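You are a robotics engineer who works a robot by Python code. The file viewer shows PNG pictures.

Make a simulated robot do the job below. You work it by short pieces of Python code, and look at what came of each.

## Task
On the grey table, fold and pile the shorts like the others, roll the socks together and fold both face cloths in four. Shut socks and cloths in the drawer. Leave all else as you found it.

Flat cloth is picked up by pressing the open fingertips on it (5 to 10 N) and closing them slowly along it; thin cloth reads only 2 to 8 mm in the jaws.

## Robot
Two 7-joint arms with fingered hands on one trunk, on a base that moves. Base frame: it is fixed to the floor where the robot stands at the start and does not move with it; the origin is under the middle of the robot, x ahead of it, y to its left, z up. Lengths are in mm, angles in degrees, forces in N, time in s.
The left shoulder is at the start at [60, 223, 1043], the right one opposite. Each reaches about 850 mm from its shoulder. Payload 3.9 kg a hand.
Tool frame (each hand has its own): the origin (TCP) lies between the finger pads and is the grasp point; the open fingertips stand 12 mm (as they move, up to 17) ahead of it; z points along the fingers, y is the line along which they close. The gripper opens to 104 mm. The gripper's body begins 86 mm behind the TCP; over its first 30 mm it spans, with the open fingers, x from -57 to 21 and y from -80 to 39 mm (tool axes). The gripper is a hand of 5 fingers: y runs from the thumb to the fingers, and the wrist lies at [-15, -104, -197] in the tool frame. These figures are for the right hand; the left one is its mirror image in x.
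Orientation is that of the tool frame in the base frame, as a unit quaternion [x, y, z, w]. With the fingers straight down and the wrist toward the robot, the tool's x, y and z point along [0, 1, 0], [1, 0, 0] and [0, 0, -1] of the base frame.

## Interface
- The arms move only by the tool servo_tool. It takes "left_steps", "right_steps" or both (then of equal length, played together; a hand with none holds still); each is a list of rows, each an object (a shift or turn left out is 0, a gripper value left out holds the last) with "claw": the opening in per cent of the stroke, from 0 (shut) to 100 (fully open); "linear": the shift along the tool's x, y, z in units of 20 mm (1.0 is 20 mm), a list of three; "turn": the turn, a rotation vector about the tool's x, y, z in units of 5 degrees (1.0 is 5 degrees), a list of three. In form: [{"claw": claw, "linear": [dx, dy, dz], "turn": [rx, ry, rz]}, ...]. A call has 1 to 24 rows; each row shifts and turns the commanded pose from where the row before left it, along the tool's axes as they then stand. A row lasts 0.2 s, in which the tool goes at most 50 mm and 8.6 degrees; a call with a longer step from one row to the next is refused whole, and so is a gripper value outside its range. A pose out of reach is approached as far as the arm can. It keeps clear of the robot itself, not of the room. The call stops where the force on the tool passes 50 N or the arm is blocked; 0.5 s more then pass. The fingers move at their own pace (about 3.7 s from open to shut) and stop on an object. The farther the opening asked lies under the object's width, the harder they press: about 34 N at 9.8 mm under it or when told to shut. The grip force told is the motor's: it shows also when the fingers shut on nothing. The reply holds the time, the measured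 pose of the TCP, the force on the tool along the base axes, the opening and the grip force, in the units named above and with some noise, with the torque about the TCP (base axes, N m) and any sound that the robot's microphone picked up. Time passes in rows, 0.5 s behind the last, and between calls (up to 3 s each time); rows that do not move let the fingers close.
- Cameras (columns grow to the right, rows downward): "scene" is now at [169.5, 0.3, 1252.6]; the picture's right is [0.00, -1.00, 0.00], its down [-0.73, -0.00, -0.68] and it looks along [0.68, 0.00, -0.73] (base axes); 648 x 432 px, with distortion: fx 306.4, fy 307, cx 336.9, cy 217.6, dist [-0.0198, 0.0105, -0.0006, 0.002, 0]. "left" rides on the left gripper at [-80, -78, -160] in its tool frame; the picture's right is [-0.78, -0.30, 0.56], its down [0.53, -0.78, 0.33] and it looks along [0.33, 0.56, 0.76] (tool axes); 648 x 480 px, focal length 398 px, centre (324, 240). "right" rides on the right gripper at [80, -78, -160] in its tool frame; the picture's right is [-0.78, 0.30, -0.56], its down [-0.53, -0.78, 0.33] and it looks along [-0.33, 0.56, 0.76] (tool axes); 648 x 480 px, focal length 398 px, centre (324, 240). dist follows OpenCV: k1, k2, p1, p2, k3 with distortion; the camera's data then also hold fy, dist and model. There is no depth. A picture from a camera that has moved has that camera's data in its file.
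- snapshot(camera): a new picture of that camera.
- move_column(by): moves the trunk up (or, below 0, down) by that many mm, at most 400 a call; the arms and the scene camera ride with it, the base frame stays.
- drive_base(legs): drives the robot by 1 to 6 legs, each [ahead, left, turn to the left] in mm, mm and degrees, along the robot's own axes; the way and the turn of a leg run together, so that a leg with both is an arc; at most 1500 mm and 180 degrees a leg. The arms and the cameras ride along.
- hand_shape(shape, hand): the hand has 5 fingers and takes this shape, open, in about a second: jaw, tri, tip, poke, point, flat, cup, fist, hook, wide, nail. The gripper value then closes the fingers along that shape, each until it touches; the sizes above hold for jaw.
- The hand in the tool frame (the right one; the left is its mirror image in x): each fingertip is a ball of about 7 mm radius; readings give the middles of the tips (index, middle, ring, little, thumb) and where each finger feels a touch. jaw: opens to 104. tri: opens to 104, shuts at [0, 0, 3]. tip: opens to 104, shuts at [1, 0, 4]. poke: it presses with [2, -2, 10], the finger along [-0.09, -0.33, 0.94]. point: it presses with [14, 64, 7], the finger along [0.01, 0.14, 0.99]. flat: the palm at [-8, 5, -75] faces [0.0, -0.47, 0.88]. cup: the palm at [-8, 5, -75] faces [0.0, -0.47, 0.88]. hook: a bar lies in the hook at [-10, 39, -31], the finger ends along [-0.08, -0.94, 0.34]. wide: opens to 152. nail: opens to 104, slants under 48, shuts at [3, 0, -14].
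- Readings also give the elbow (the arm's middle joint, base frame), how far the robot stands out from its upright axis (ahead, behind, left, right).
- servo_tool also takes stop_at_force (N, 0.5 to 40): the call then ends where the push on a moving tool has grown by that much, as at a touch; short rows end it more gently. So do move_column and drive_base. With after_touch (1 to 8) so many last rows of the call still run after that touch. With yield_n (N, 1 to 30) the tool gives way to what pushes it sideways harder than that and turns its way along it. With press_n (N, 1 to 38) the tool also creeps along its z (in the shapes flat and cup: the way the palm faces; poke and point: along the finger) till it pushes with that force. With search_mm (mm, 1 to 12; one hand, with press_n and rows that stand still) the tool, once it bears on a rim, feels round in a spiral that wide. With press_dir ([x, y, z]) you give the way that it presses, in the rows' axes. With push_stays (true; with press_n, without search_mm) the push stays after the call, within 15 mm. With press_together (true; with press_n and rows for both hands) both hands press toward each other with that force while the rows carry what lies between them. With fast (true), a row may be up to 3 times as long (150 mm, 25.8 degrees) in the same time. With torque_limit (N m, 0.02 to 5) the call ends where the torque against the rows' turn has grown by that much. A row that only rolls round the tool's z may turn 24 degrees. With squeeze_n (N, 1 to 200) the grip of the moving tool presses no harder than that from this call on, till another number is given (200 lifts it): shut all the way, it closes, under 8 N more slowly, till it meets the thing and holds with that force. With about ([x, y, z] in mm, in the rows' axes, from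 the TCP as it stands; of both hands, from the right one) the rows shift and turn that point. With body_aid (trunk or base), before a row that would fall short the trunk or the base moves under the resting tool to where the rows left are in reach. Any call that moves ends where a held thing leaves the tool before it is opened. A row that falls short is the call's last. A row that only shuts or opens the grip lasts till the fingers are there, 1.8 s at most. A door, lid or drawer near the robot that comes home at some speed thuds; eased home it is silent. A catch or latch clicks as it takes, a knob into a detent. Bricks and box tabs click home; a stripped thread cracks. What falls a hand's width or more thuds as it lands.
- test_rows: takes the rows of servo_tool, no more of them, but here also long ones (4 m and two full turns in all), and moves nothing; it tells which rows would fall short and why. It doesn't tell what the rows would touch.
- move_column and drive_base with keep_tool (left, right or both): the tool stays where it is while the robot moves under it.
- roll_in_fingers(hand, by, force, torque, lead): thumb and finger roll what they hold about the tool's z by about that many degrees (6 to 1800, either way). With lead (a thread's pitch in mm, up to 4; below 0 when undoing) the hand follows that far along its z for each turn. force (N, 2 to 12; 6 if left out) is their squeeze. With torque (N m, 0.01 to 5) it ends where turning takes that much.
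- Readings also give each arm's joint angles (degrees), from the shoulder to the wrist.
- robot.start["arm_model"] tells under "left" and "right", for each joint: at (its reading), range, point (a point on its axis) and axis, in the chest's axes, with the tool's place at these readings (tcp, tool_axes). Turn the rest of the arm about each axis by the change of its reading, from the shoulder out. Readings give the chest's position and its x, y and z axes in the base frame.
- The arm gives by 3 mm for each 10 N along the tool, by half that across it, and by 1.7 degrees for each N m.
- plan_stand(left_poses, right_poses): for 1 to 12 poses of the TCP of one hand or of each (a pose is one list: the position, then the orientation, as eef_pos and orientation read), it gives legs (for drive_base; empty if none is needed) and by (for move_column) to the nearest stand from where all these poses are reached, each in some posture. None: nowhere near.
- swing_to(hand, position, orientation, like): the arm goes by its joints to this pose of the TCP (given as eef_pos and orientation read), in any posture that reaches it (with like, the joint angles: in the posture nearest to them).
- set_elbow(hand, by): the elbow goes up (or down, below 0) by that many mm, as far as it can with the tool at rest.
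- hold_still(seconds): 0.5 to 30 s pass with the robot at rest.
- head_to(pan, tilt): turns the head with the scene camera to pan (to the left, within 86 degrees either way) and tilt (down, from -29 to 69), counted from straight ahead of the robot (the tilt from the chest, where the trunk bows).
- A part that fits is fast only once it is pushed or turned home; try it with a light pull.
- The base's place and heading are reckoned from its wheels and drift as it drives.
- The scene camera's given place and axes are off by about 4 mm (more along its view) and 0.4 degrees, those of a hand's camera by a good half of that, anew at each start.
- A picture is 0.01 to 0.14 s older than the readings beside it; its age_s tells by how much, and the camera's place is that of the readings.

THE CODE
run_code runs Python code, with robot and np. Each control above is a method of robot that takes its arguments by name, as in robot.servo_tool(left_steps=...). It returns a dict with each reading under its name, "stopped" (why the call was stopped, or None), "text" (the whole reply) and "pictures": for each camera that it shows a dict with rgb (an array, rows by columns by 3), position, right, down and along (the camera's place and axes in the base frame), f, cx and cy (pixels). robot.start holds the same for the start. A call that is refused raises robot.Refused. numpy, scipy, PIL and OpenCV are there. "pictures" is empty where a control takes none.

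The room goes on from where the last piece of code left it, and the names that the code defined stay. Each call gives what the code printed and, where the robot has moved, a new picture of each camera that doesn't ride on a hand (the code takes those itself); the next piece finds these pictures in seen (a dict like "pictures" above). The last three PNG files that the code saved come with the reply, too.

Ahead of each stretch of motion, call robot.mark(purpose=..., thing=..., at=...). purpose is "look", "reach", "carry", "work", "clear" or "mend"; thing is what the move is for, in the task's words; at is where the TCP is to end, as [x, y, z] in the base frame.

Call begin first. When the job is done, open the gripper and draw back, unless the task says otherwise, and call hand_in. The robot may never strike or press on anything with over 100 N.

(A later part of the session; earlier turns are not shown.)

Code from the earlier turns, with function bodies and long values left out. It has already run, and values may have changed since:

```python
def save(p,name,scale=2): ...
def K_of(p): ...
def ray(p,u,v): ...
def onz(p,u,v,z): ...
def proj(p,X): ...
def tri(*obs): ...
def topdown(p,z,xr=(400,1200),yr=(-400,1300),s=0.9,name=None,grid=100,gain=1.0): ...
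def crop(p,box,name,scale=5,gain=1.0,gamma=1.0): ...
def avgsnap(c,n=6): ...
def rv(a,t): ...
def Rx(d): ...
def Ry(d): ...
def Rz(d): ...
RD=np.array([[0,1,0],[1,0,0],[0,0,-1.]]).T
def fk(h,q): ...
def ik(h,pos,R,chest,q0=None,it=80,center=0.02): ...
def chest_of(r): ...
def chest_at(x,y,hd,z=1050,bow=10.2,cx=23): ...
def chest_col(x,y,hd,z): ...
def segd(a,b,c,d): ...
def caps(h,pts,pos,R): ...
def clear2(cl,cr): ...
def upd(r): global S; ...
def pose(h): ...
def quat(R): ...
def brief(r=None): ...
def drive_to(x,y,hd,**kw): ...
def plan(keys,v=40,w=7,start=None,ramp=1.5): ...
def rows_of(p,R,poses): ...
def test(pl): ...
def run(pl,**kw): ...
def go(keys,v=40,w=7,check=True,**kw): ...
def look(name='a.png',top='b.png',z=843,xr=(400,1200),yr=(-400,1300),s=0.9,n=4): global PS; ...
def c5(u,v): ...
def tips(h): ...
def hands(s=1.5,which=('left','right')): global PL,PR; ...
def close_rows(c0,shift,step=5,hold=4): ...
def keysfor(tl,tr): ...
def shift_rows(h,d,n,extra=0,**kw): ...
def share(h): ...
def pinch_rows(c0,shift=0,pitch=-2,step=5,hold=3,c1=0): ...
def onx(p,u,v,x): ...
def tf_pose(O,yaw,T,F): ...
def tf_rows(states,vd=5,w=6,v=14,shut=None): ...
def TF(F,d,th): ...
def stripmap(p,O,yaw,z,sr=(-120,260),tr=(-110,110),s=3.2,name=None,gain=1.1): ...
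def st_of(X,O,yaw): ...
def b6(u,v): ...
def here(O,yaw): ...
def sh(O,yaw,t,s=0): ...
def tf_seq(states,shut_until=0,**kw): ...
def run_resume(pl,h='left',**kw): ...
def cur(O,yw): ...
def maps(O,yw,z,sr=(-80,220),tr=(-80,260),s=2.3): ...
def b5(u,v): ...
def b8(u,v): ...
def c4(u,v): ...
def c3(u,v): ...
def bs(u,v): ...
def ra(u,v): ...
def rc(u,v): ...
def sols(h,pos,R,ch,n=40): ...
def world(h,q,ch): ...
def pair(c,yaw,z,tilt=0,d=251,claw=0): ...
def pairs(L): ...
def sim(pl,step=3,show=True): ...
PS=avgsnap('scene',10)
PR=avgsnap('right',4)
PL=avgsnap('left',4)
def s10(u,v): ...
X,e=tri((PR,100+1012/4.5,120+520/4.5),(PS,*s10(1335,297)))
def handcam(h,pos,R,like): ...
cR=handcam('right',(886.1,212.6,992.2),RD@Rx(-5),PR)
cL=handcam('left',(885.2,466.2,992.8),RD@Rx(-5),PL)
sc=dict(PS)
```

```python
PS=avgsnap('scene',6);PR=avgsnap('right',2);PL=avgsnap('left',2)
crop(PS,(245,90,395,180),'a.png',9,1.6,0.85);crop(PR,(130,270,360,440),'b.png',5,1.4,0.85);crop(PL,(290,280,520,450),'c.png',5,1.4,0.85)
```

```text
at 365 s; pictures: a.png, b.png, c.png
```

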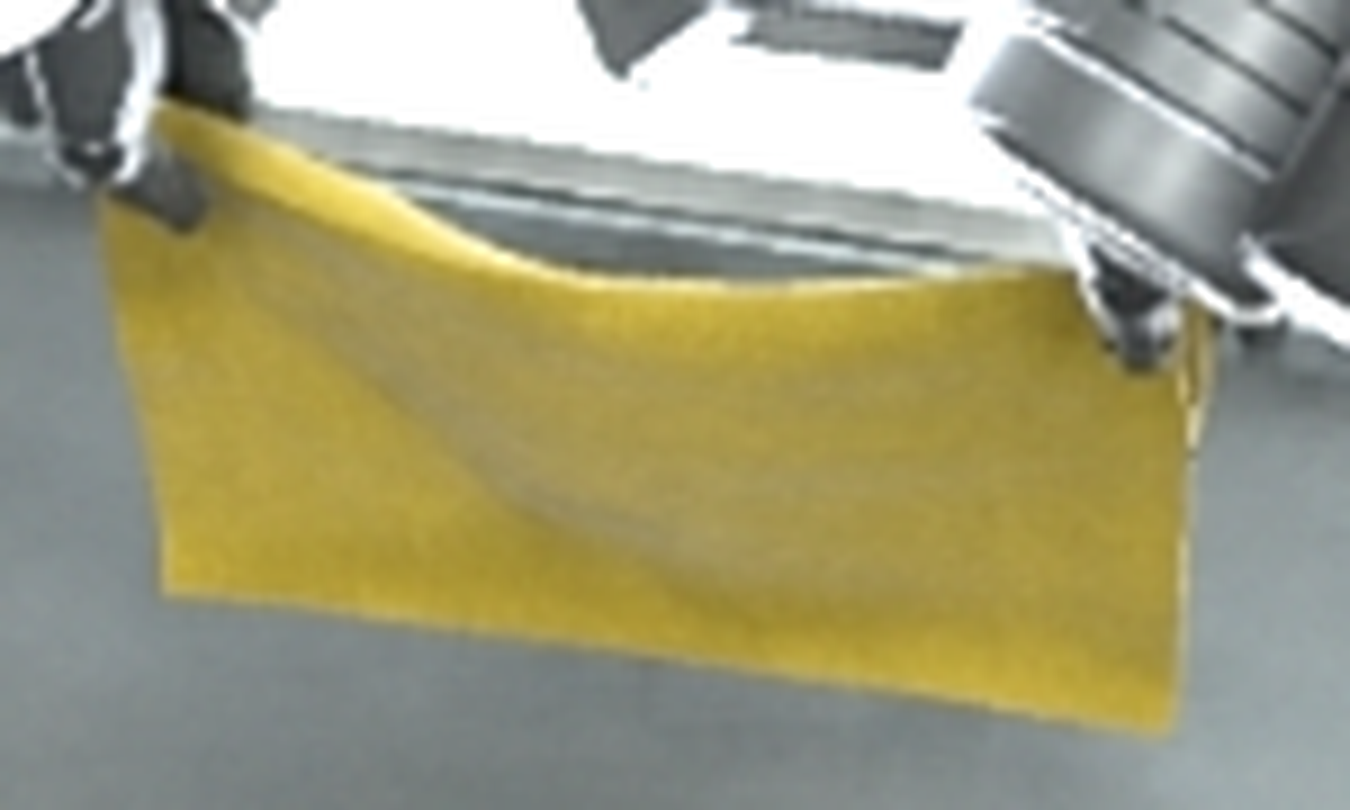

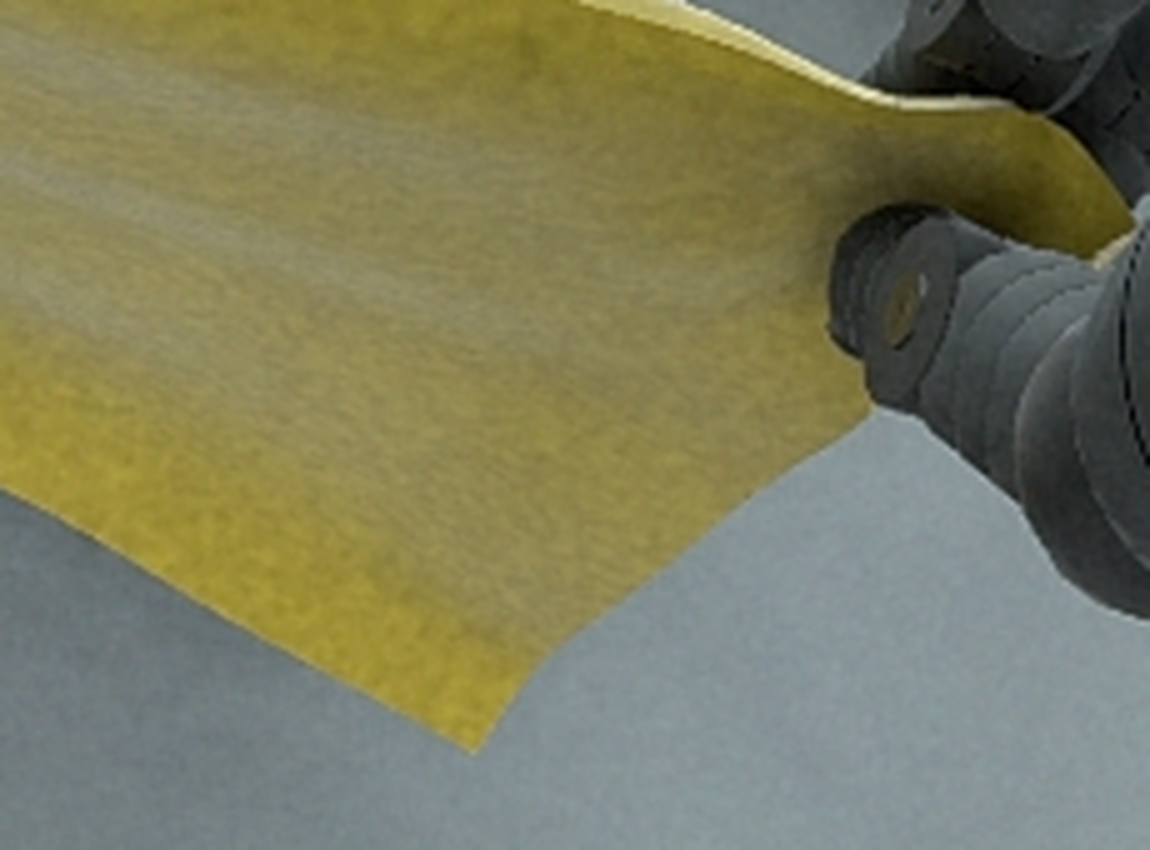

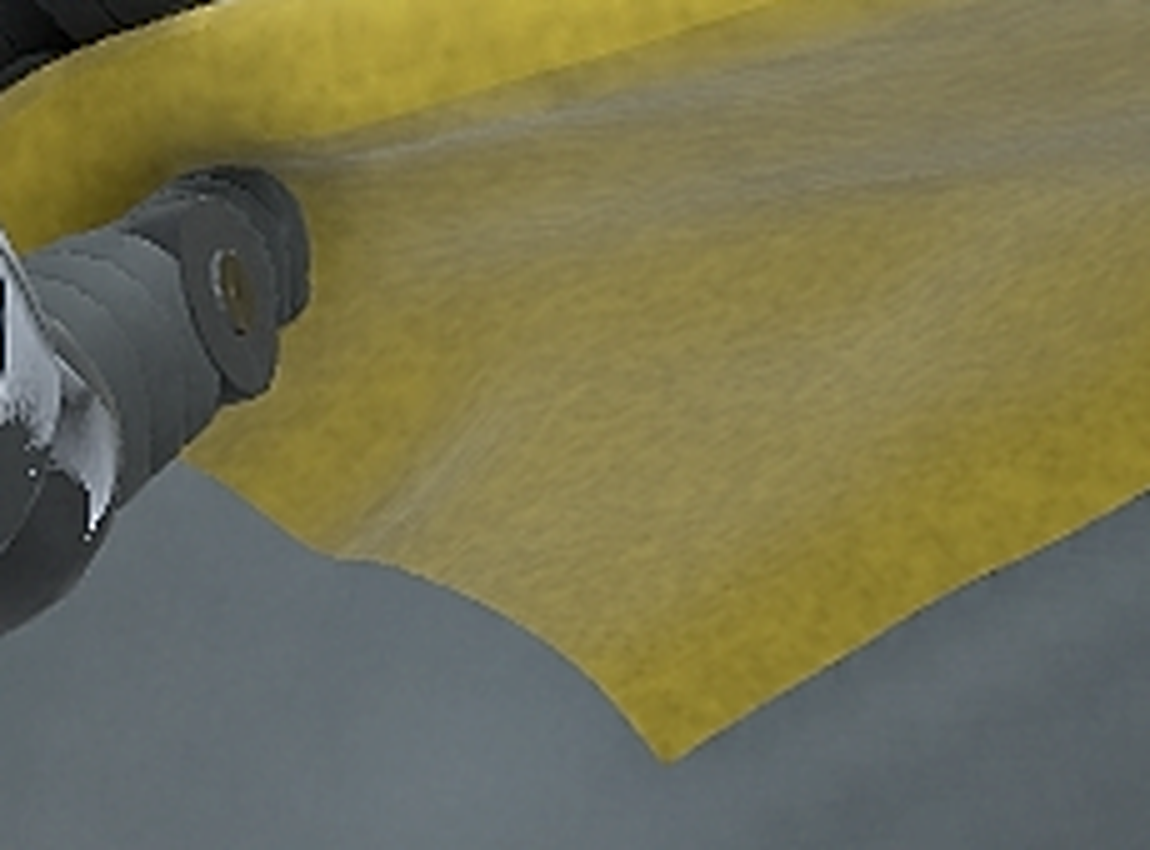

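```python
def s9(u,v): return 245+u/9-0.44,90+v/9-0.44
def r5(u,v): return 130+u/5-0.4,270+v/5-0.4
def l5(u,v): return 290+u/5-0.4,280+v/5-0.4
XR,e=tri((PR,*r5(475,753)),(PS,*s9(1172,735)));print(XR.round(),e)
XL,e=tri((PL,*l5(667,765)),(PS,*s9(163,595)));print(XL.round(),e)
def ony(p,u,v,y):
    d=ray(p,u,v);d=d[1] if isinstance(d,tuple) else d;o=np.array(p['position']);return o+d*(y-o[1])/d[1]
for uv in ((475,753),(510,700),(555,650),(650,578),(760,487),(870,415)): print('R',ony(PR,*r5(*uv),XR[1]).round())
for uv in ((667,765),(620,705),(560,650),(450,585),(340,558),(190,460)): print('L',ony(PL,*l5(*uv),XL[1]).round())
```

```text
[898. 200. 892.] [2.3, 2.3]
[892. 499. 887.] [0.6, 0.6]
R [897. 200. 897.]
R [903. 200. 903.]
R [908. 200. 912.]
R [912. 200. 934.]
R [917. 200. 957.]
R [919. 200. 979.]
L [891. 499. 889.]
L [898. 499. 898.]
L [902. 499. 912.]
L [904. 499. 938.]
L [901. 499. 964.]
L [905. 499. 991.]
at 365 s; pictures: none, as the robot has not moved
```

```python
K1=pairs([((760,345),0,1018,-3,251),((618,345),0,1012,4,251)])
K2=pairs([((660,345),0,994,10,251),((705,345),0,970,17,251),((760,345),0,920,27,251),((802,345),0,880,34,251)])
p1=plan(K1,30,5,ramp=3);p2=plan(K2,18,5,start={h:K1[h][-1][:2] for h in K1},ramp=2)
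pl={h:p1[h]+p2[h] for h in p1};print(len(p1['left']),len(p2['left']),test(pl));sim(pl,4)
```

```text
13 15 every row is in reach
0 l e0 q[69, 52, -71, 88, 46, -53, 43] elb[504, 635, 1185] wr[768, 486, 1192] | r e0 q[73, 3, -76, 70, 25, -75, 68] elb[617, -56, 1167] wr[767, 206, 1190] gap 26
4 l e0 q[66, 64, -70, 108, 48, -61, 50] elb[449, 674, 1198] wr[687, 485, 1204] | r e0 q[71, 8, -77, 91, 29, -90, 75] elb[612, -85, 1156] wr[687, 205, 1204] gap 27
8 l e0 q[63, 78, -70, 129, 52, -66, 57] elb[379, 704, 1223] wr[589, 485, 1214] | r e0 q[71, 10, -80, 111, 37, -104, 89] elb[612, -92, 1156] wr[589, 205, 1214] gap 27
12 l e0 q[60, 87, -70, 140, 53, -67, 60] elb[331, 714, 1245] wr[528, 485, 1216] | r e0 q[77, 8, -88, 120, 47, -108, 105] elb[620, -82, 1183] wr[528, 205, 1216] gap 27
16 l e0 q[62, 76, -69, 126, 60, -72, 53] elb[389, 701, 1216] wr[602, 485, 1205] | r e0 q[81, 11, -91, 108, 55, -93, 97] elb[623, -98, 1207] wr[602, 205, 1204] gap 27
20 l e0 q[64, 62, -72, 104, 66, -76, 42] elb[456, 668, 1187] wr[697, 485, 1175] | r e0 q[80, 9, -92, 88, 64, -83, 81] elb[623, -88, 1199] wr[697, 205, 1175] gap 27
24 l e0 q[66, 48, -75, 79, 71, -78, 30] elb[514, 618, 1165] wr[784, 486, 1128] | r e0 q[76, 2, -91, 61, 71, -78, 61] elb[619, -45, 1175] wr[784, 205, 1127] gap 27
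27 l e0 q[67, 39, -76, 63, 73, -78, 23] elb[543, 582, 1155] wr[826, 486, 1102] | r e0 q[73, -7, -89, 39, 74, -77, 48] elb[610, 0, 1164] wr[826, 205, 1102] gap 27
at 365 s; pictures: scene
```

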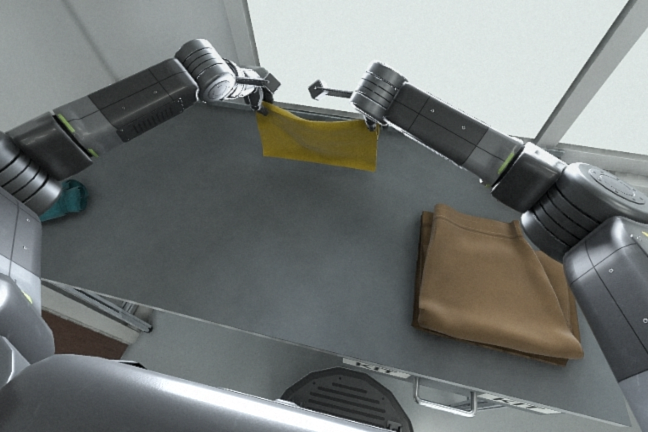

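```python
robot.mark(purpose='work',thing='yellow face cloth: first fold',at=[802,470,880])
r=run(p1)
pa=avgsnap('scene',3);crop(pa,(170,150,430,300),'a.png',5,1.6,0.85)
r=go(pairs([((662,345),0,992,10,251),((715,345),0,966,18,251),((765,345),0,918,27,251),((803,345),0,880,34,251)]),18,5);brief()
look(None,'b.png',858,(560,1020),(80,600),2.2);hands(1.2)
```

```text
t 372.2 stopped: None base [290.7, 166.7, 0.3] chest [262.4, 165.0, 1257.2]
  left [803.0, 470.4, 880.4] F [0.4, 0.1, -1.2] open 6.1 grip 19.9 q [66, 40, -75, 64, 73, -78, 23] elb [541.0, 581.0, 1155.0]
  right [803.9, 219.6, 880.4] F [0.4, -0.1, -0.5] open 0.4 grip 20.2 q [72, -6, -86, 40, 71, -78, 48] elb [609.0, -3.0, 1160.0]
   left joints allow a turn about the tool's z of : [50.0, -80.0]
   right joints allow a turn about the tool's z of : [20.0, -50.0]
at 372 s; pictures: scene, a.png, b.png, c.png
```

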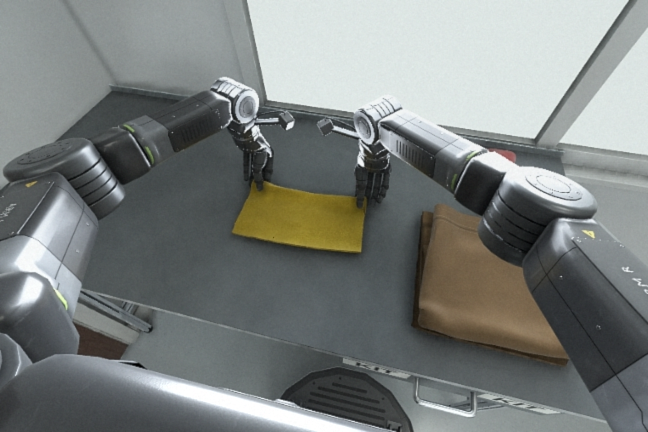

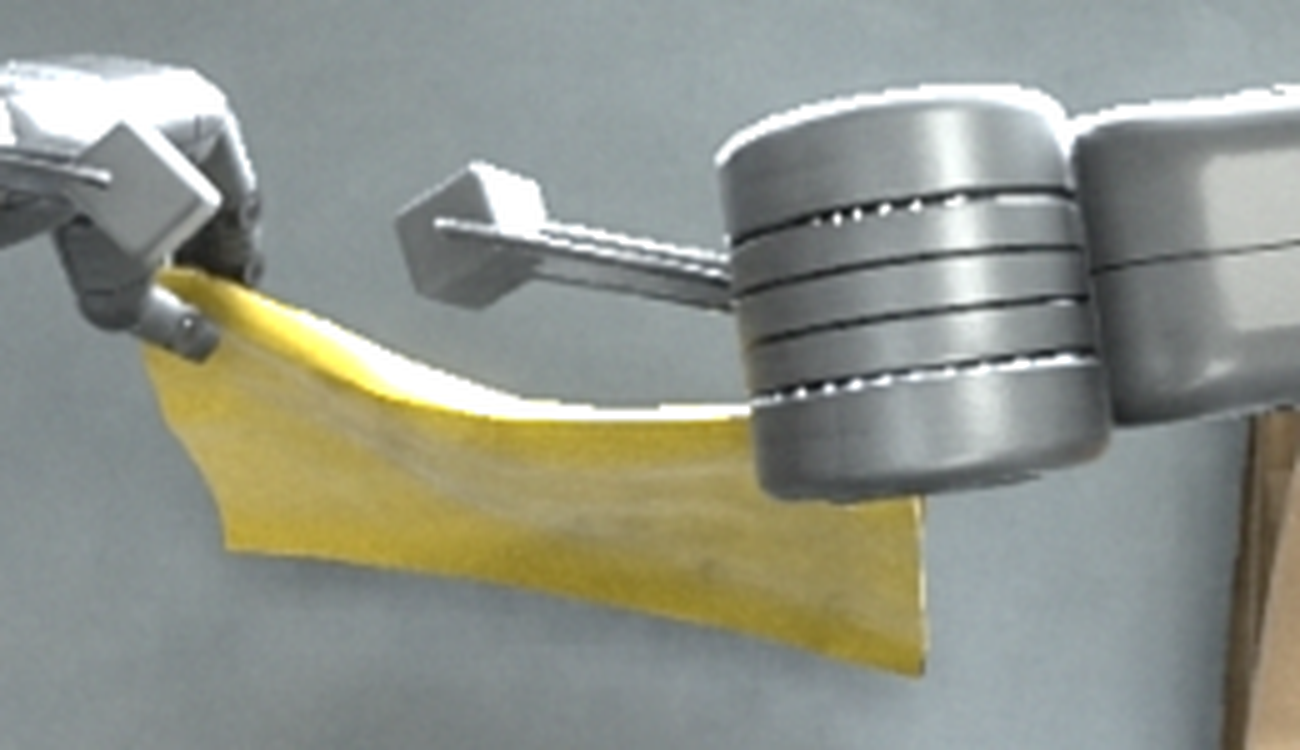

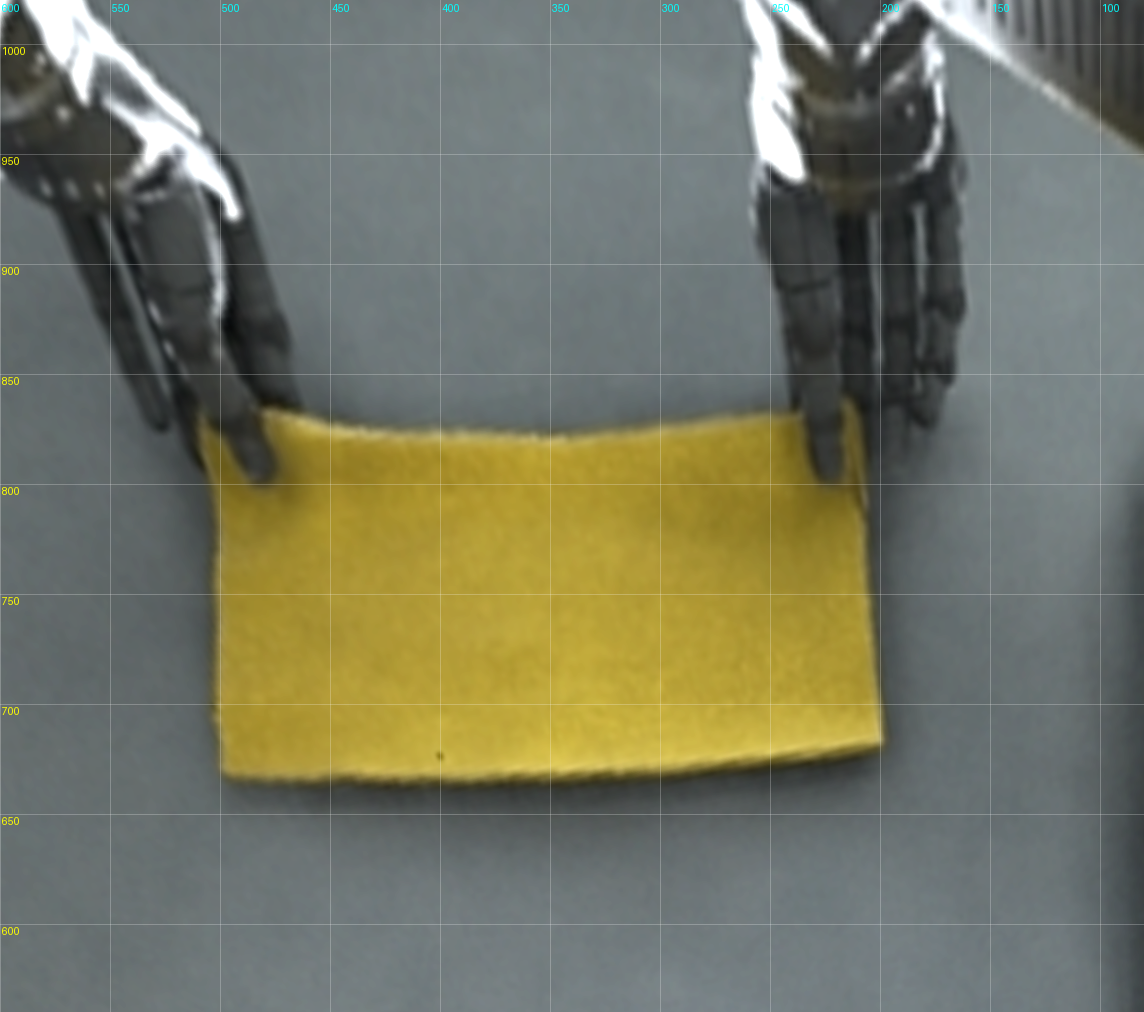

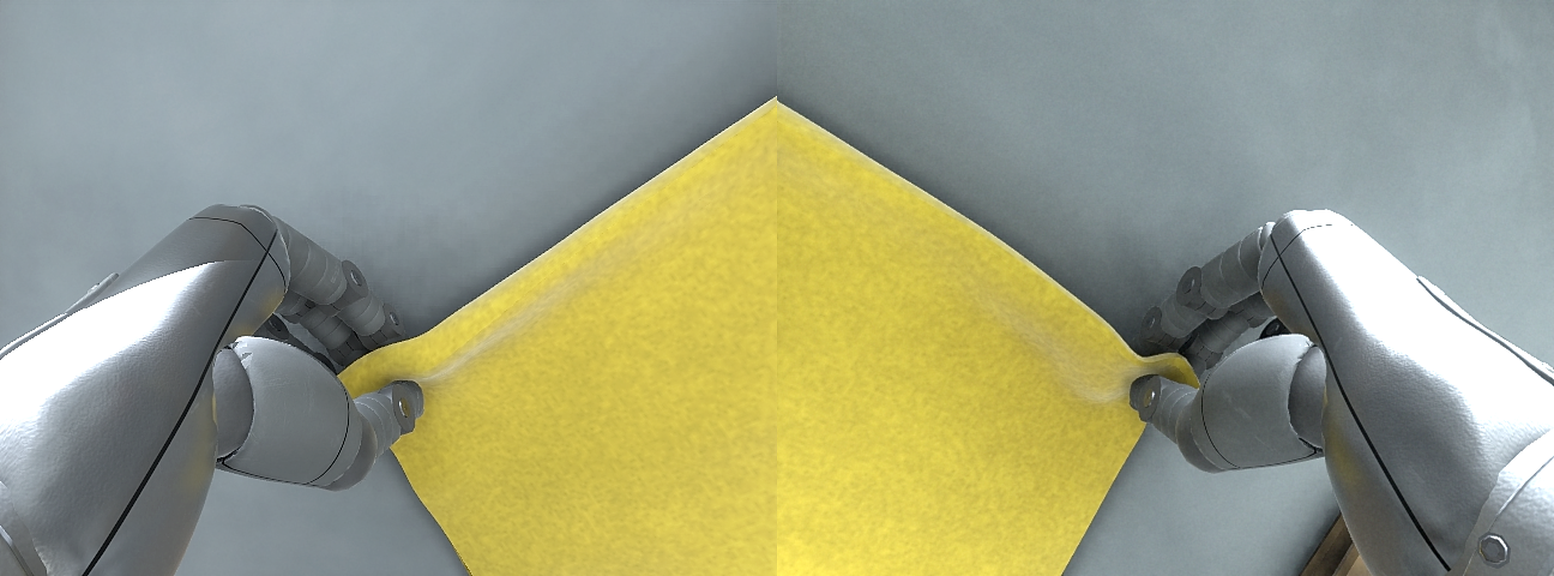

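```python
def rel(h):
    p,R=pose(h);O=tuple(p[:2]);return tf_seq([(O,0,(-8.5,882),(4,873.5)),(O,0,(-5,884),(34,872.5)),(O,0,(26,890),(72,882))],0,v=11,w=6,vd=6)
pl={h:rel(h) for h in ('left','right')}
R2=Rz(-90)@RD@Rx(-1.5)
K={'left':[((850,480,935),Rz(-15)@RD@Rx(5),55),((800,430,945),Rz(-55)@RD,70),((747,352,915),R2,74)],
   'right':[((860,170,950),Rz(0)@RD@Rx(3),40),((850,30,1000),Rz(10)@RD@Rx(-3),40),((850,-90,1000),Rz(20)@RD@Rx(-8),40)]}
p2=plan(K,40,8,start={h:pl[h][-1][:2] for h in pl})
pl={h:pl[h]+p2[h] for h in pl};print(len(pl['left']),test(pl));sim(pl,3)
```

```text
22 every row is in reach
0 l e0 q[66, 41, -75, 67, 71, -76, 25] elb[537, 590, 1154] wr[817, 485, 1104] | r e0 q[72, -5, -86, 44, 69, -77, 51] elb[611, -10, 1159] wr[818, 205, 1104] gap 27
3 l e0 q[63, 46, -74, 77, 64, -67, 31] elb[514, 613, 1153] wr[785, 485, 1103] | r e0 q[72, 0, -89, 57, 59, -72, 62] elb[613, -39, 1157] wr[786, 205, 1103] gap 27
6 l e0 q[62, 47, -74, 79, 59, -61, 34] elb[510, 616, 1151] wr[779, 485, 1102] | r e0 q[72, 1, -90, 59, 53, -69, 66] elb[613, -43, 1156] wr[780, 205, 1101] gap 27
9 l e0 q[62, 47, -72, 78, 59, -58, 31] elb[509, 618, 1153] wr[781, 491, 1110] | r e0 q[73, 2, -89, 61, 49, -69, 67] elb[615, -51, 1160] wr[782, 197, 1111] gap 39
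12 l e0 q[63, 54, -69, 82, 74, -53, 1] elb[488, 642, 1168] wr[768, 528, 1143] | r e0 q[78, 19, -87, 83, 46, -71, 68] elb[611, -145, 1189] wr[760, 118, 1169] gap 158
15 l e0 q[61, 55, -67, 86, 89, -54, -26] elb[477, 648, 1164] wr[754, 528, 1143] | r e0 q[78, 35, -85, 95, 47, -66, 60] elb[576, -229, 1202] wr[743, 23, 1192] gap 268
18 l e0 q[58, 52, -65, 86, 99, -61, -50] elb[485, 637, 1151] wr[757, 504, 1133] | r e0 q[76, 49, -84, 99, 52, -54, 45] elb[526, -292, 1205] wr[735, -73, 1187] gap 325
21 l e0 q[57, 47, -65, 85, 102, -67, -64] elb[501, 615, 1132] wr[762, 462, 1109] | r e0 q[74, 58, -82, 97, 61, -44, 29] elb[487, -325, 1209] wr[732, -149, 1181] gap 330
at 372 s; pictures: scene
```

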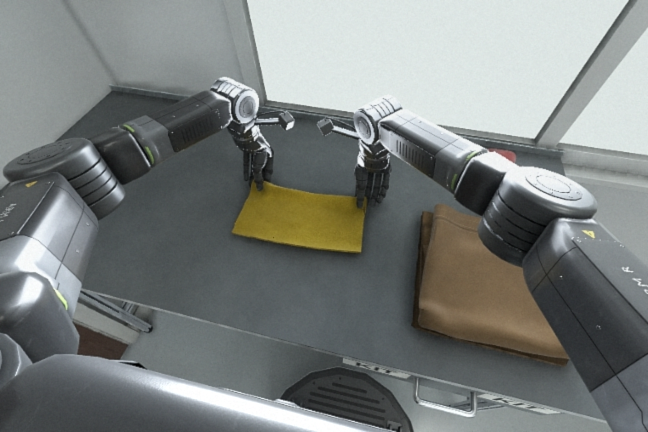

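```python
robot.mark(purpose='reach',thing='yellow face cloth: second fold',at=[747,352,872])
r=run(pl);brief()
look(None,'b.png',859,(560,1020),(80,600),2.2);hands(1.2)
crop(PS,(220,165,390,270),'a.png',8,1.6,0.85)
```

```text
t 377.8 stopped: None base [290.7, 166.7, 0.3] chest [261.3, 162.6, 1257.1]
  left [747.1, 351.5, 915.4] F [-0.1, -0.4, 0.1] open 74.5 grip 0.0 q [59, 47, -69, 86, 104, -66, -64] elb [502.0, 616.0, 1142.0]
  right [848.1, -90.2, 999.7] F [0.2, 0.1, -0.2] open 41.8 grip 0.0 q [83, 58, -94, 98, 62, -40, 33] elb [489.0, -327.0, 1232.0]
   left joints allow a turn about the tool's z of : [130.0, -200.0]
   right joints allow a turn about the tool's z of : [170.0, -160.0]
at 378 s; pictures: scene, b.png, c.png, a.png
```

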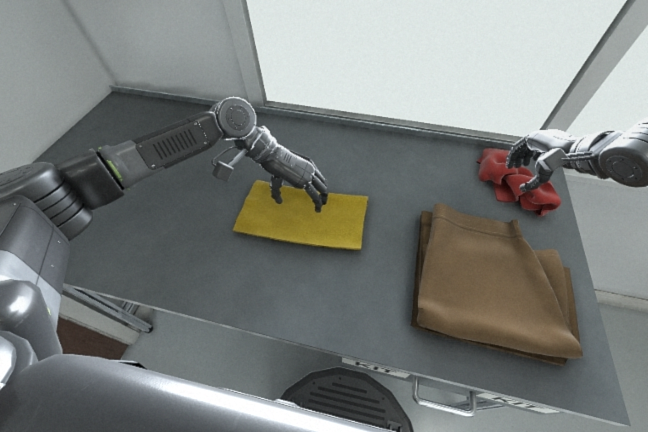

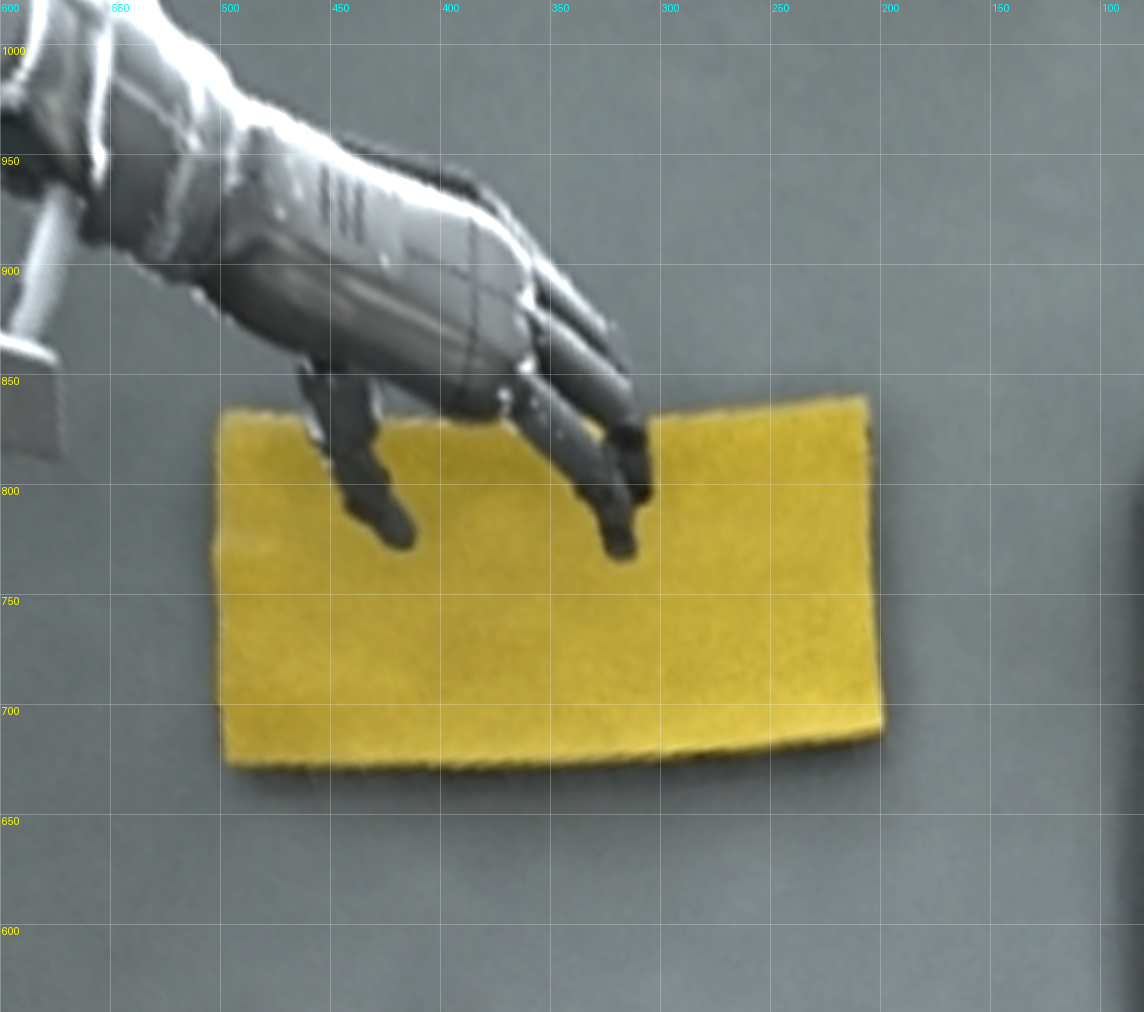

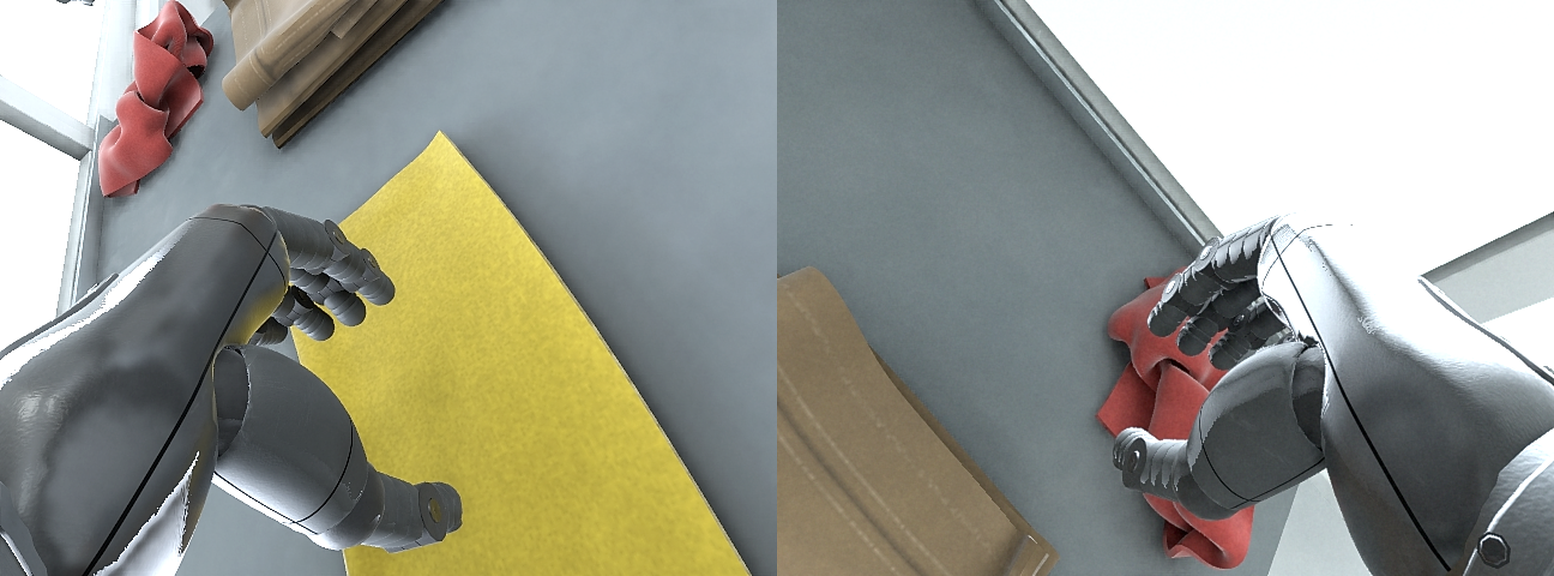

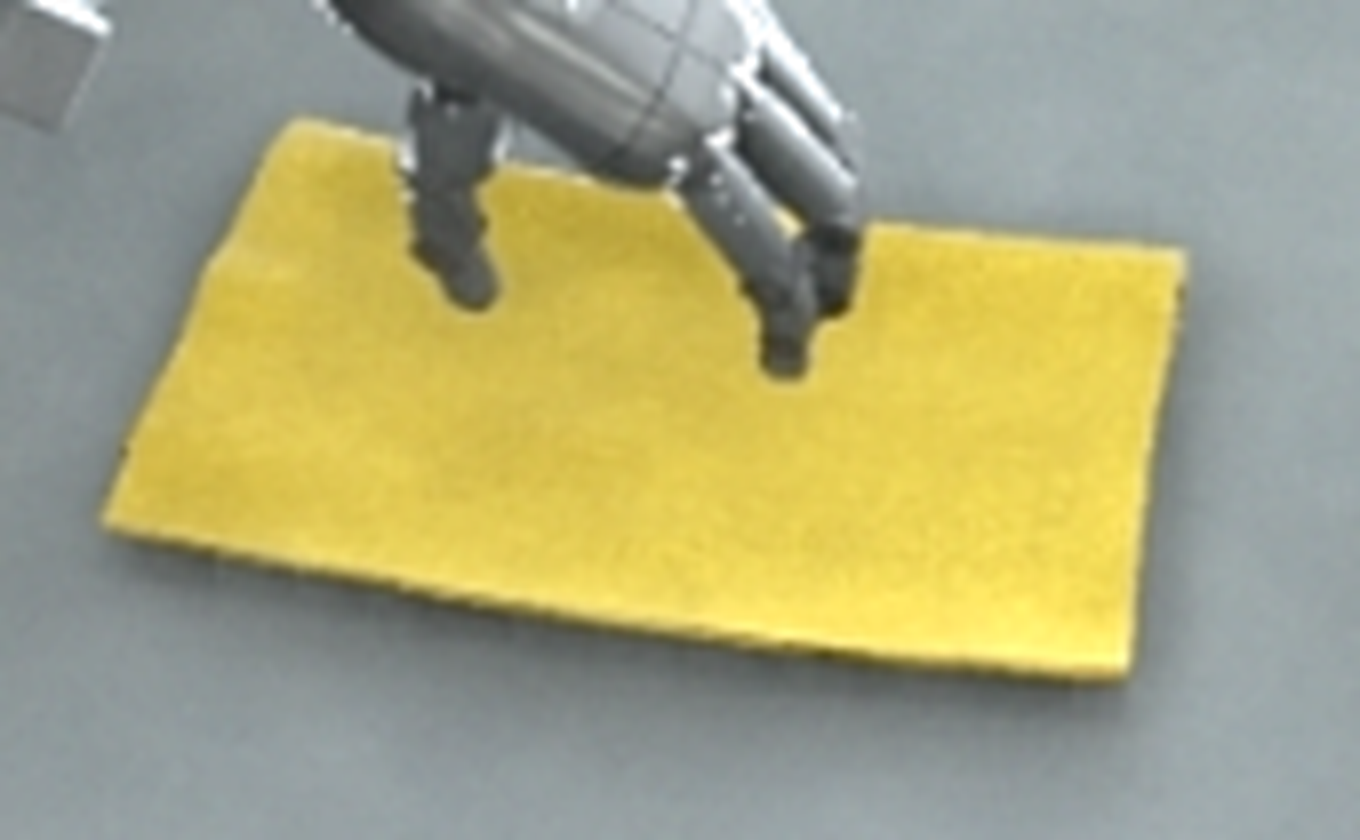

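```python
def symclose(O,yw,z,d0,ths=(-1.5,-3,-5,-8),d1=14.5,vd=5,hold=3):
    ds=[d0,46,30,d1];st=[]
    for d,th in zip(ds,ths):
        e=np.array([np.cos(np.radians(th)),-np.sin(np.radians(th))]);st.append((O,yw,np.array([0,z])-e*d/2,np.array([0,z])+e*d/2))
    sq=tf_seq(st,0,v=9,w=4,vd=vd);return st,sq+[sq[-1]]*hold
O2=(750,355)
st,sq=symclose(O2,-90,868.5,91)
p0,R0,c0=tf_pose(*st[0])
robot.mark(purpose='work',thing='yellow face cloth: second fold',at=[750,355,872])
r=go({'left':[(p0+[0,0,1],R0,c0)]},v=16)
r=upd(robot.servo_tool(left_steps=[{'claw':c0}]*3,press_n=8));brief();print(share('left'),tips('left').round())
r=upd(robot.servo_tool(left_steps=rows_of(p0,R0,sq),press_n=8));brief();print(share('left'),tips('left').round())
look(None,'b.png',859,(560,1020),(80,600),2.2);hands(1.5,('left',))
```

```text
t 380.3 stopped: None base [290.7, 166.7, 0.3] chest [260.3, 162.1, 1257.1]
  left [751.0, 354.8, 871.6] F [-0.7, 0.3, 7.8] open 76.3 grip 5.6 q [55, 45, -69, 79, 103, -64, -70] elb [502.0, 605.0, 1122.0]
  right [847.9, -90.8, 999.5] F [0.5, -0.2, -0.1] open 41.8 grip 0.1 q [83, 58, -94, 98, 62, -40, 33] elb [490.0, -327.0, 1232.0]
   left_mean force : [-0.77, -0.38, 5.7]
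   right_mean force : [0.22, 0.0, -0.24]
   left joints allow a turn about the tool's z of : [120.0, -210.0]
[  2. -37.   0.] [[745. 311. 868.]
 [762. 310. 868.]
 [778. 313. 871.]
 [794. 311. 886.]
 [752. 400. 867.]]
t 384.6 stopped: None base [290.7, 166.7, 0.3] chest [260.4, 162.4, 1257.1]
  left [751.3, 355.1, 869.0] F [-0.3, -0.2, 8.0] open 16.6 grip 19.8 q [51, 45, -65, 76, 110, -64, -78] elb [493.0, 606.0, 1111.0]
  right [848.2, -90.4, 999.8] F [0.4, -0.3, -0.4] open 41.8 grip 0.1 q [83, 58, -94, 98, 62, -40, 33] elb [490.0, -327.0, 1232.0]
   left_mean force : [-0.37, -0.23, 8.03]
   right_mean force : [0.42, -0.06, -0.31]
   left joints allow a turn about the tool's z of : [110.0, -220.0]
[ 7. -4. -1.] [[745. 338. 867.]
 [762. 339. 869.]
 [780. 342. 871.]
 [794. 343. 883.]
 [750. 360. 869.]]
at 385 s; pictures: scene, b.png, c.png
```

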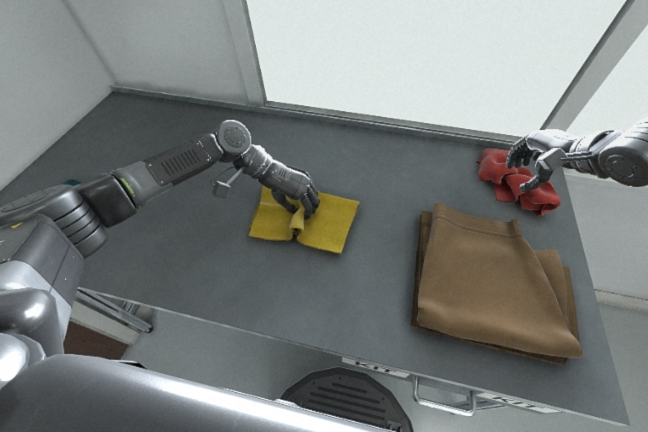

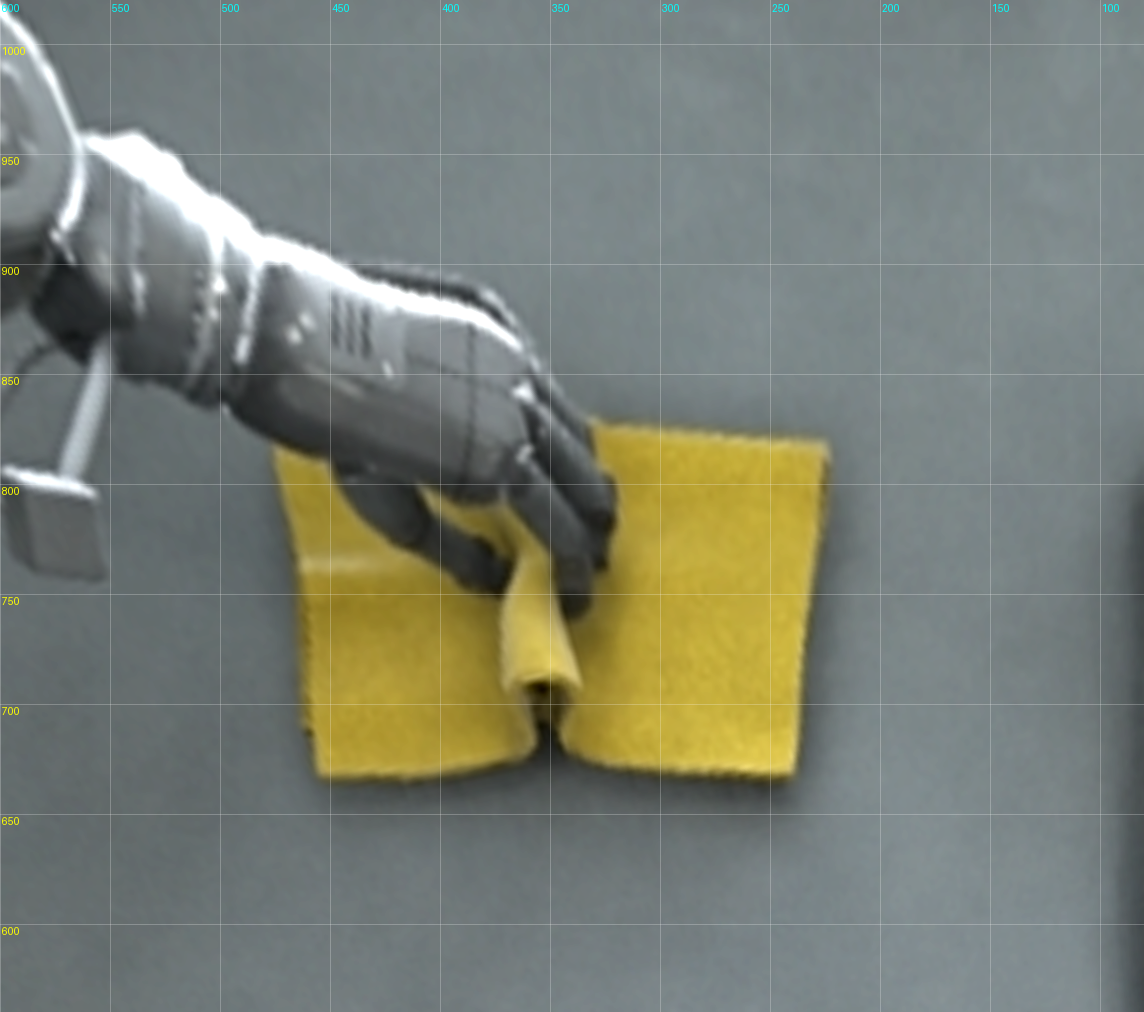

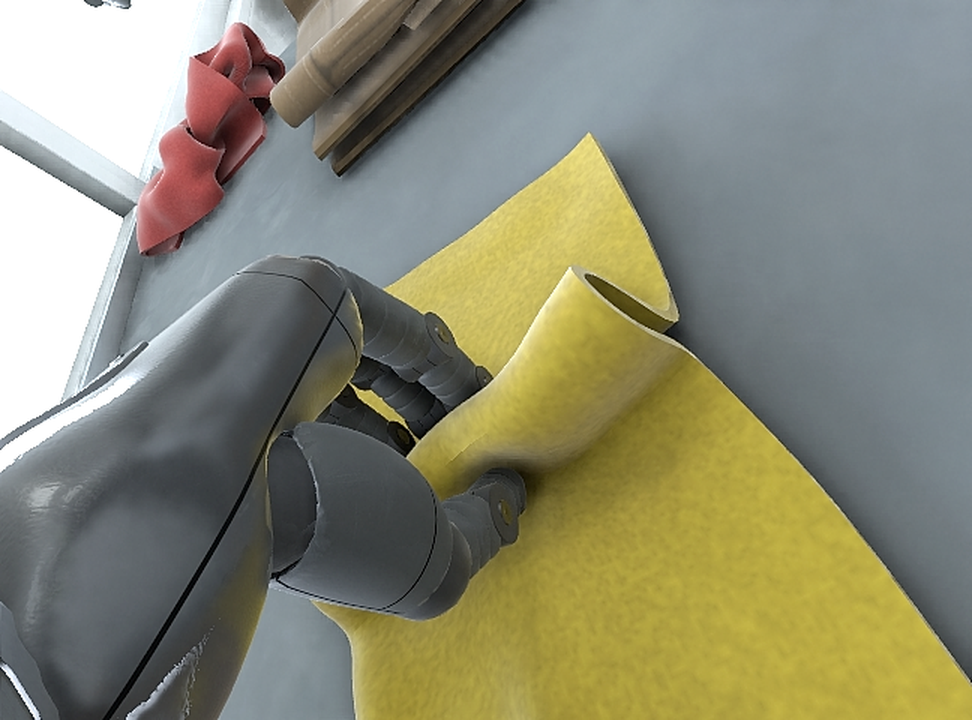

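```python
def RY(yaw,t): return Rz(yaw)@RD@Rx(t)
K={'left':[((749,354,910),RY(-90,-8),0),((715,335,1005),RY(-90,-10),0),((572,262,1032),RY(-90,-14),0)]}
p1=plan(K,[14,24,24],5,ramp=2.5)
K2={'left':[((570,315,1000),RY(-90,-20),0),((568,370,965),RY(-90,-26),0),((566,425,910),RY(-90,-33),0),((565,462,879),RY(-90,-36),0)]}
p2=plan(K2,18,5,start={'left':K['left'][-1][:2]});pl={'left':p1['left']+p2['left']};print(test(pl));sim(pl,5)
robot.mark(purpose='work',thing='yellow face cloth: second fold',at=[565,462,879])
if not isinstance(test(pl),dict):
    r=run(p1);brief()
    look('a.png',None);hands(1.5,('left',));crop(PS,(240,170,420,330),'b.png',6,1.6,0.85)
```

```text
every row is in reach
0 l e0 q[51, 45, -64, 76, 109, -65, -78] elb[493, 604, 1110] wr[766, 486, 1052] gap 330
5 l e0 q[55, 49, -60, 87, 109, -69, -67] elb[487, 623, 1135] wr[756, 483, 1129] gap 330
10 l e0 q[55, 57, -56, 109, 109, -65, -51] elb[459, 652, 1155] wr[686, 454, 1194] gap 305
15 l e0 q[50, 62, -57, 130, 101, -55, -35] elb[432, 667, 1157] wr[591, 413, 1198] gap 284
20 l e0 q[37, 72, -52, 127, 116, -49, -59] elb[374, 693, 1173] wr[585, 476, 1153] gap 330
25 l e0 q[18, 78, -44, 113, 140, -53, -95] elb[334, 704, 1186] wr[583, 566, 1081] gap 330
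30 l e0 q[3, 71, -34, 93, 146, -69, -113] elb[319, 692, 1142] wr[581, 642, 997] gap 330
32 l e0 q[1, 67, -29, 87, 144, -75, -114] elb[315, 684, 1122] wr[580, 663, 977] gap 330
t 388.5 stopped: None base [290.7, 166.7, 0.3] chest [260.6, 162.6, 1257.5]
  left [571.9, 261.4, 1027.9] F [-0.2, 0.2, -0.2] open 12.2 grip 20.4 q [54, 63, -63, 132, 101, -51, -35] elb [434.0, 672.0, 1170.0]
  right [848.4, -90.2, 999.9] F [0.0, -0.1, -0.3] open 41.8 grip 0.1 q [83, 58, -94, 98, 62, -40, 33] elb [490.0, -327.0, 1233.0]
   left joints allow a turn about the tool's z of : [180.0, -30.0]
at 390 s; pictures: scene, a.png, c.png, b.png
```

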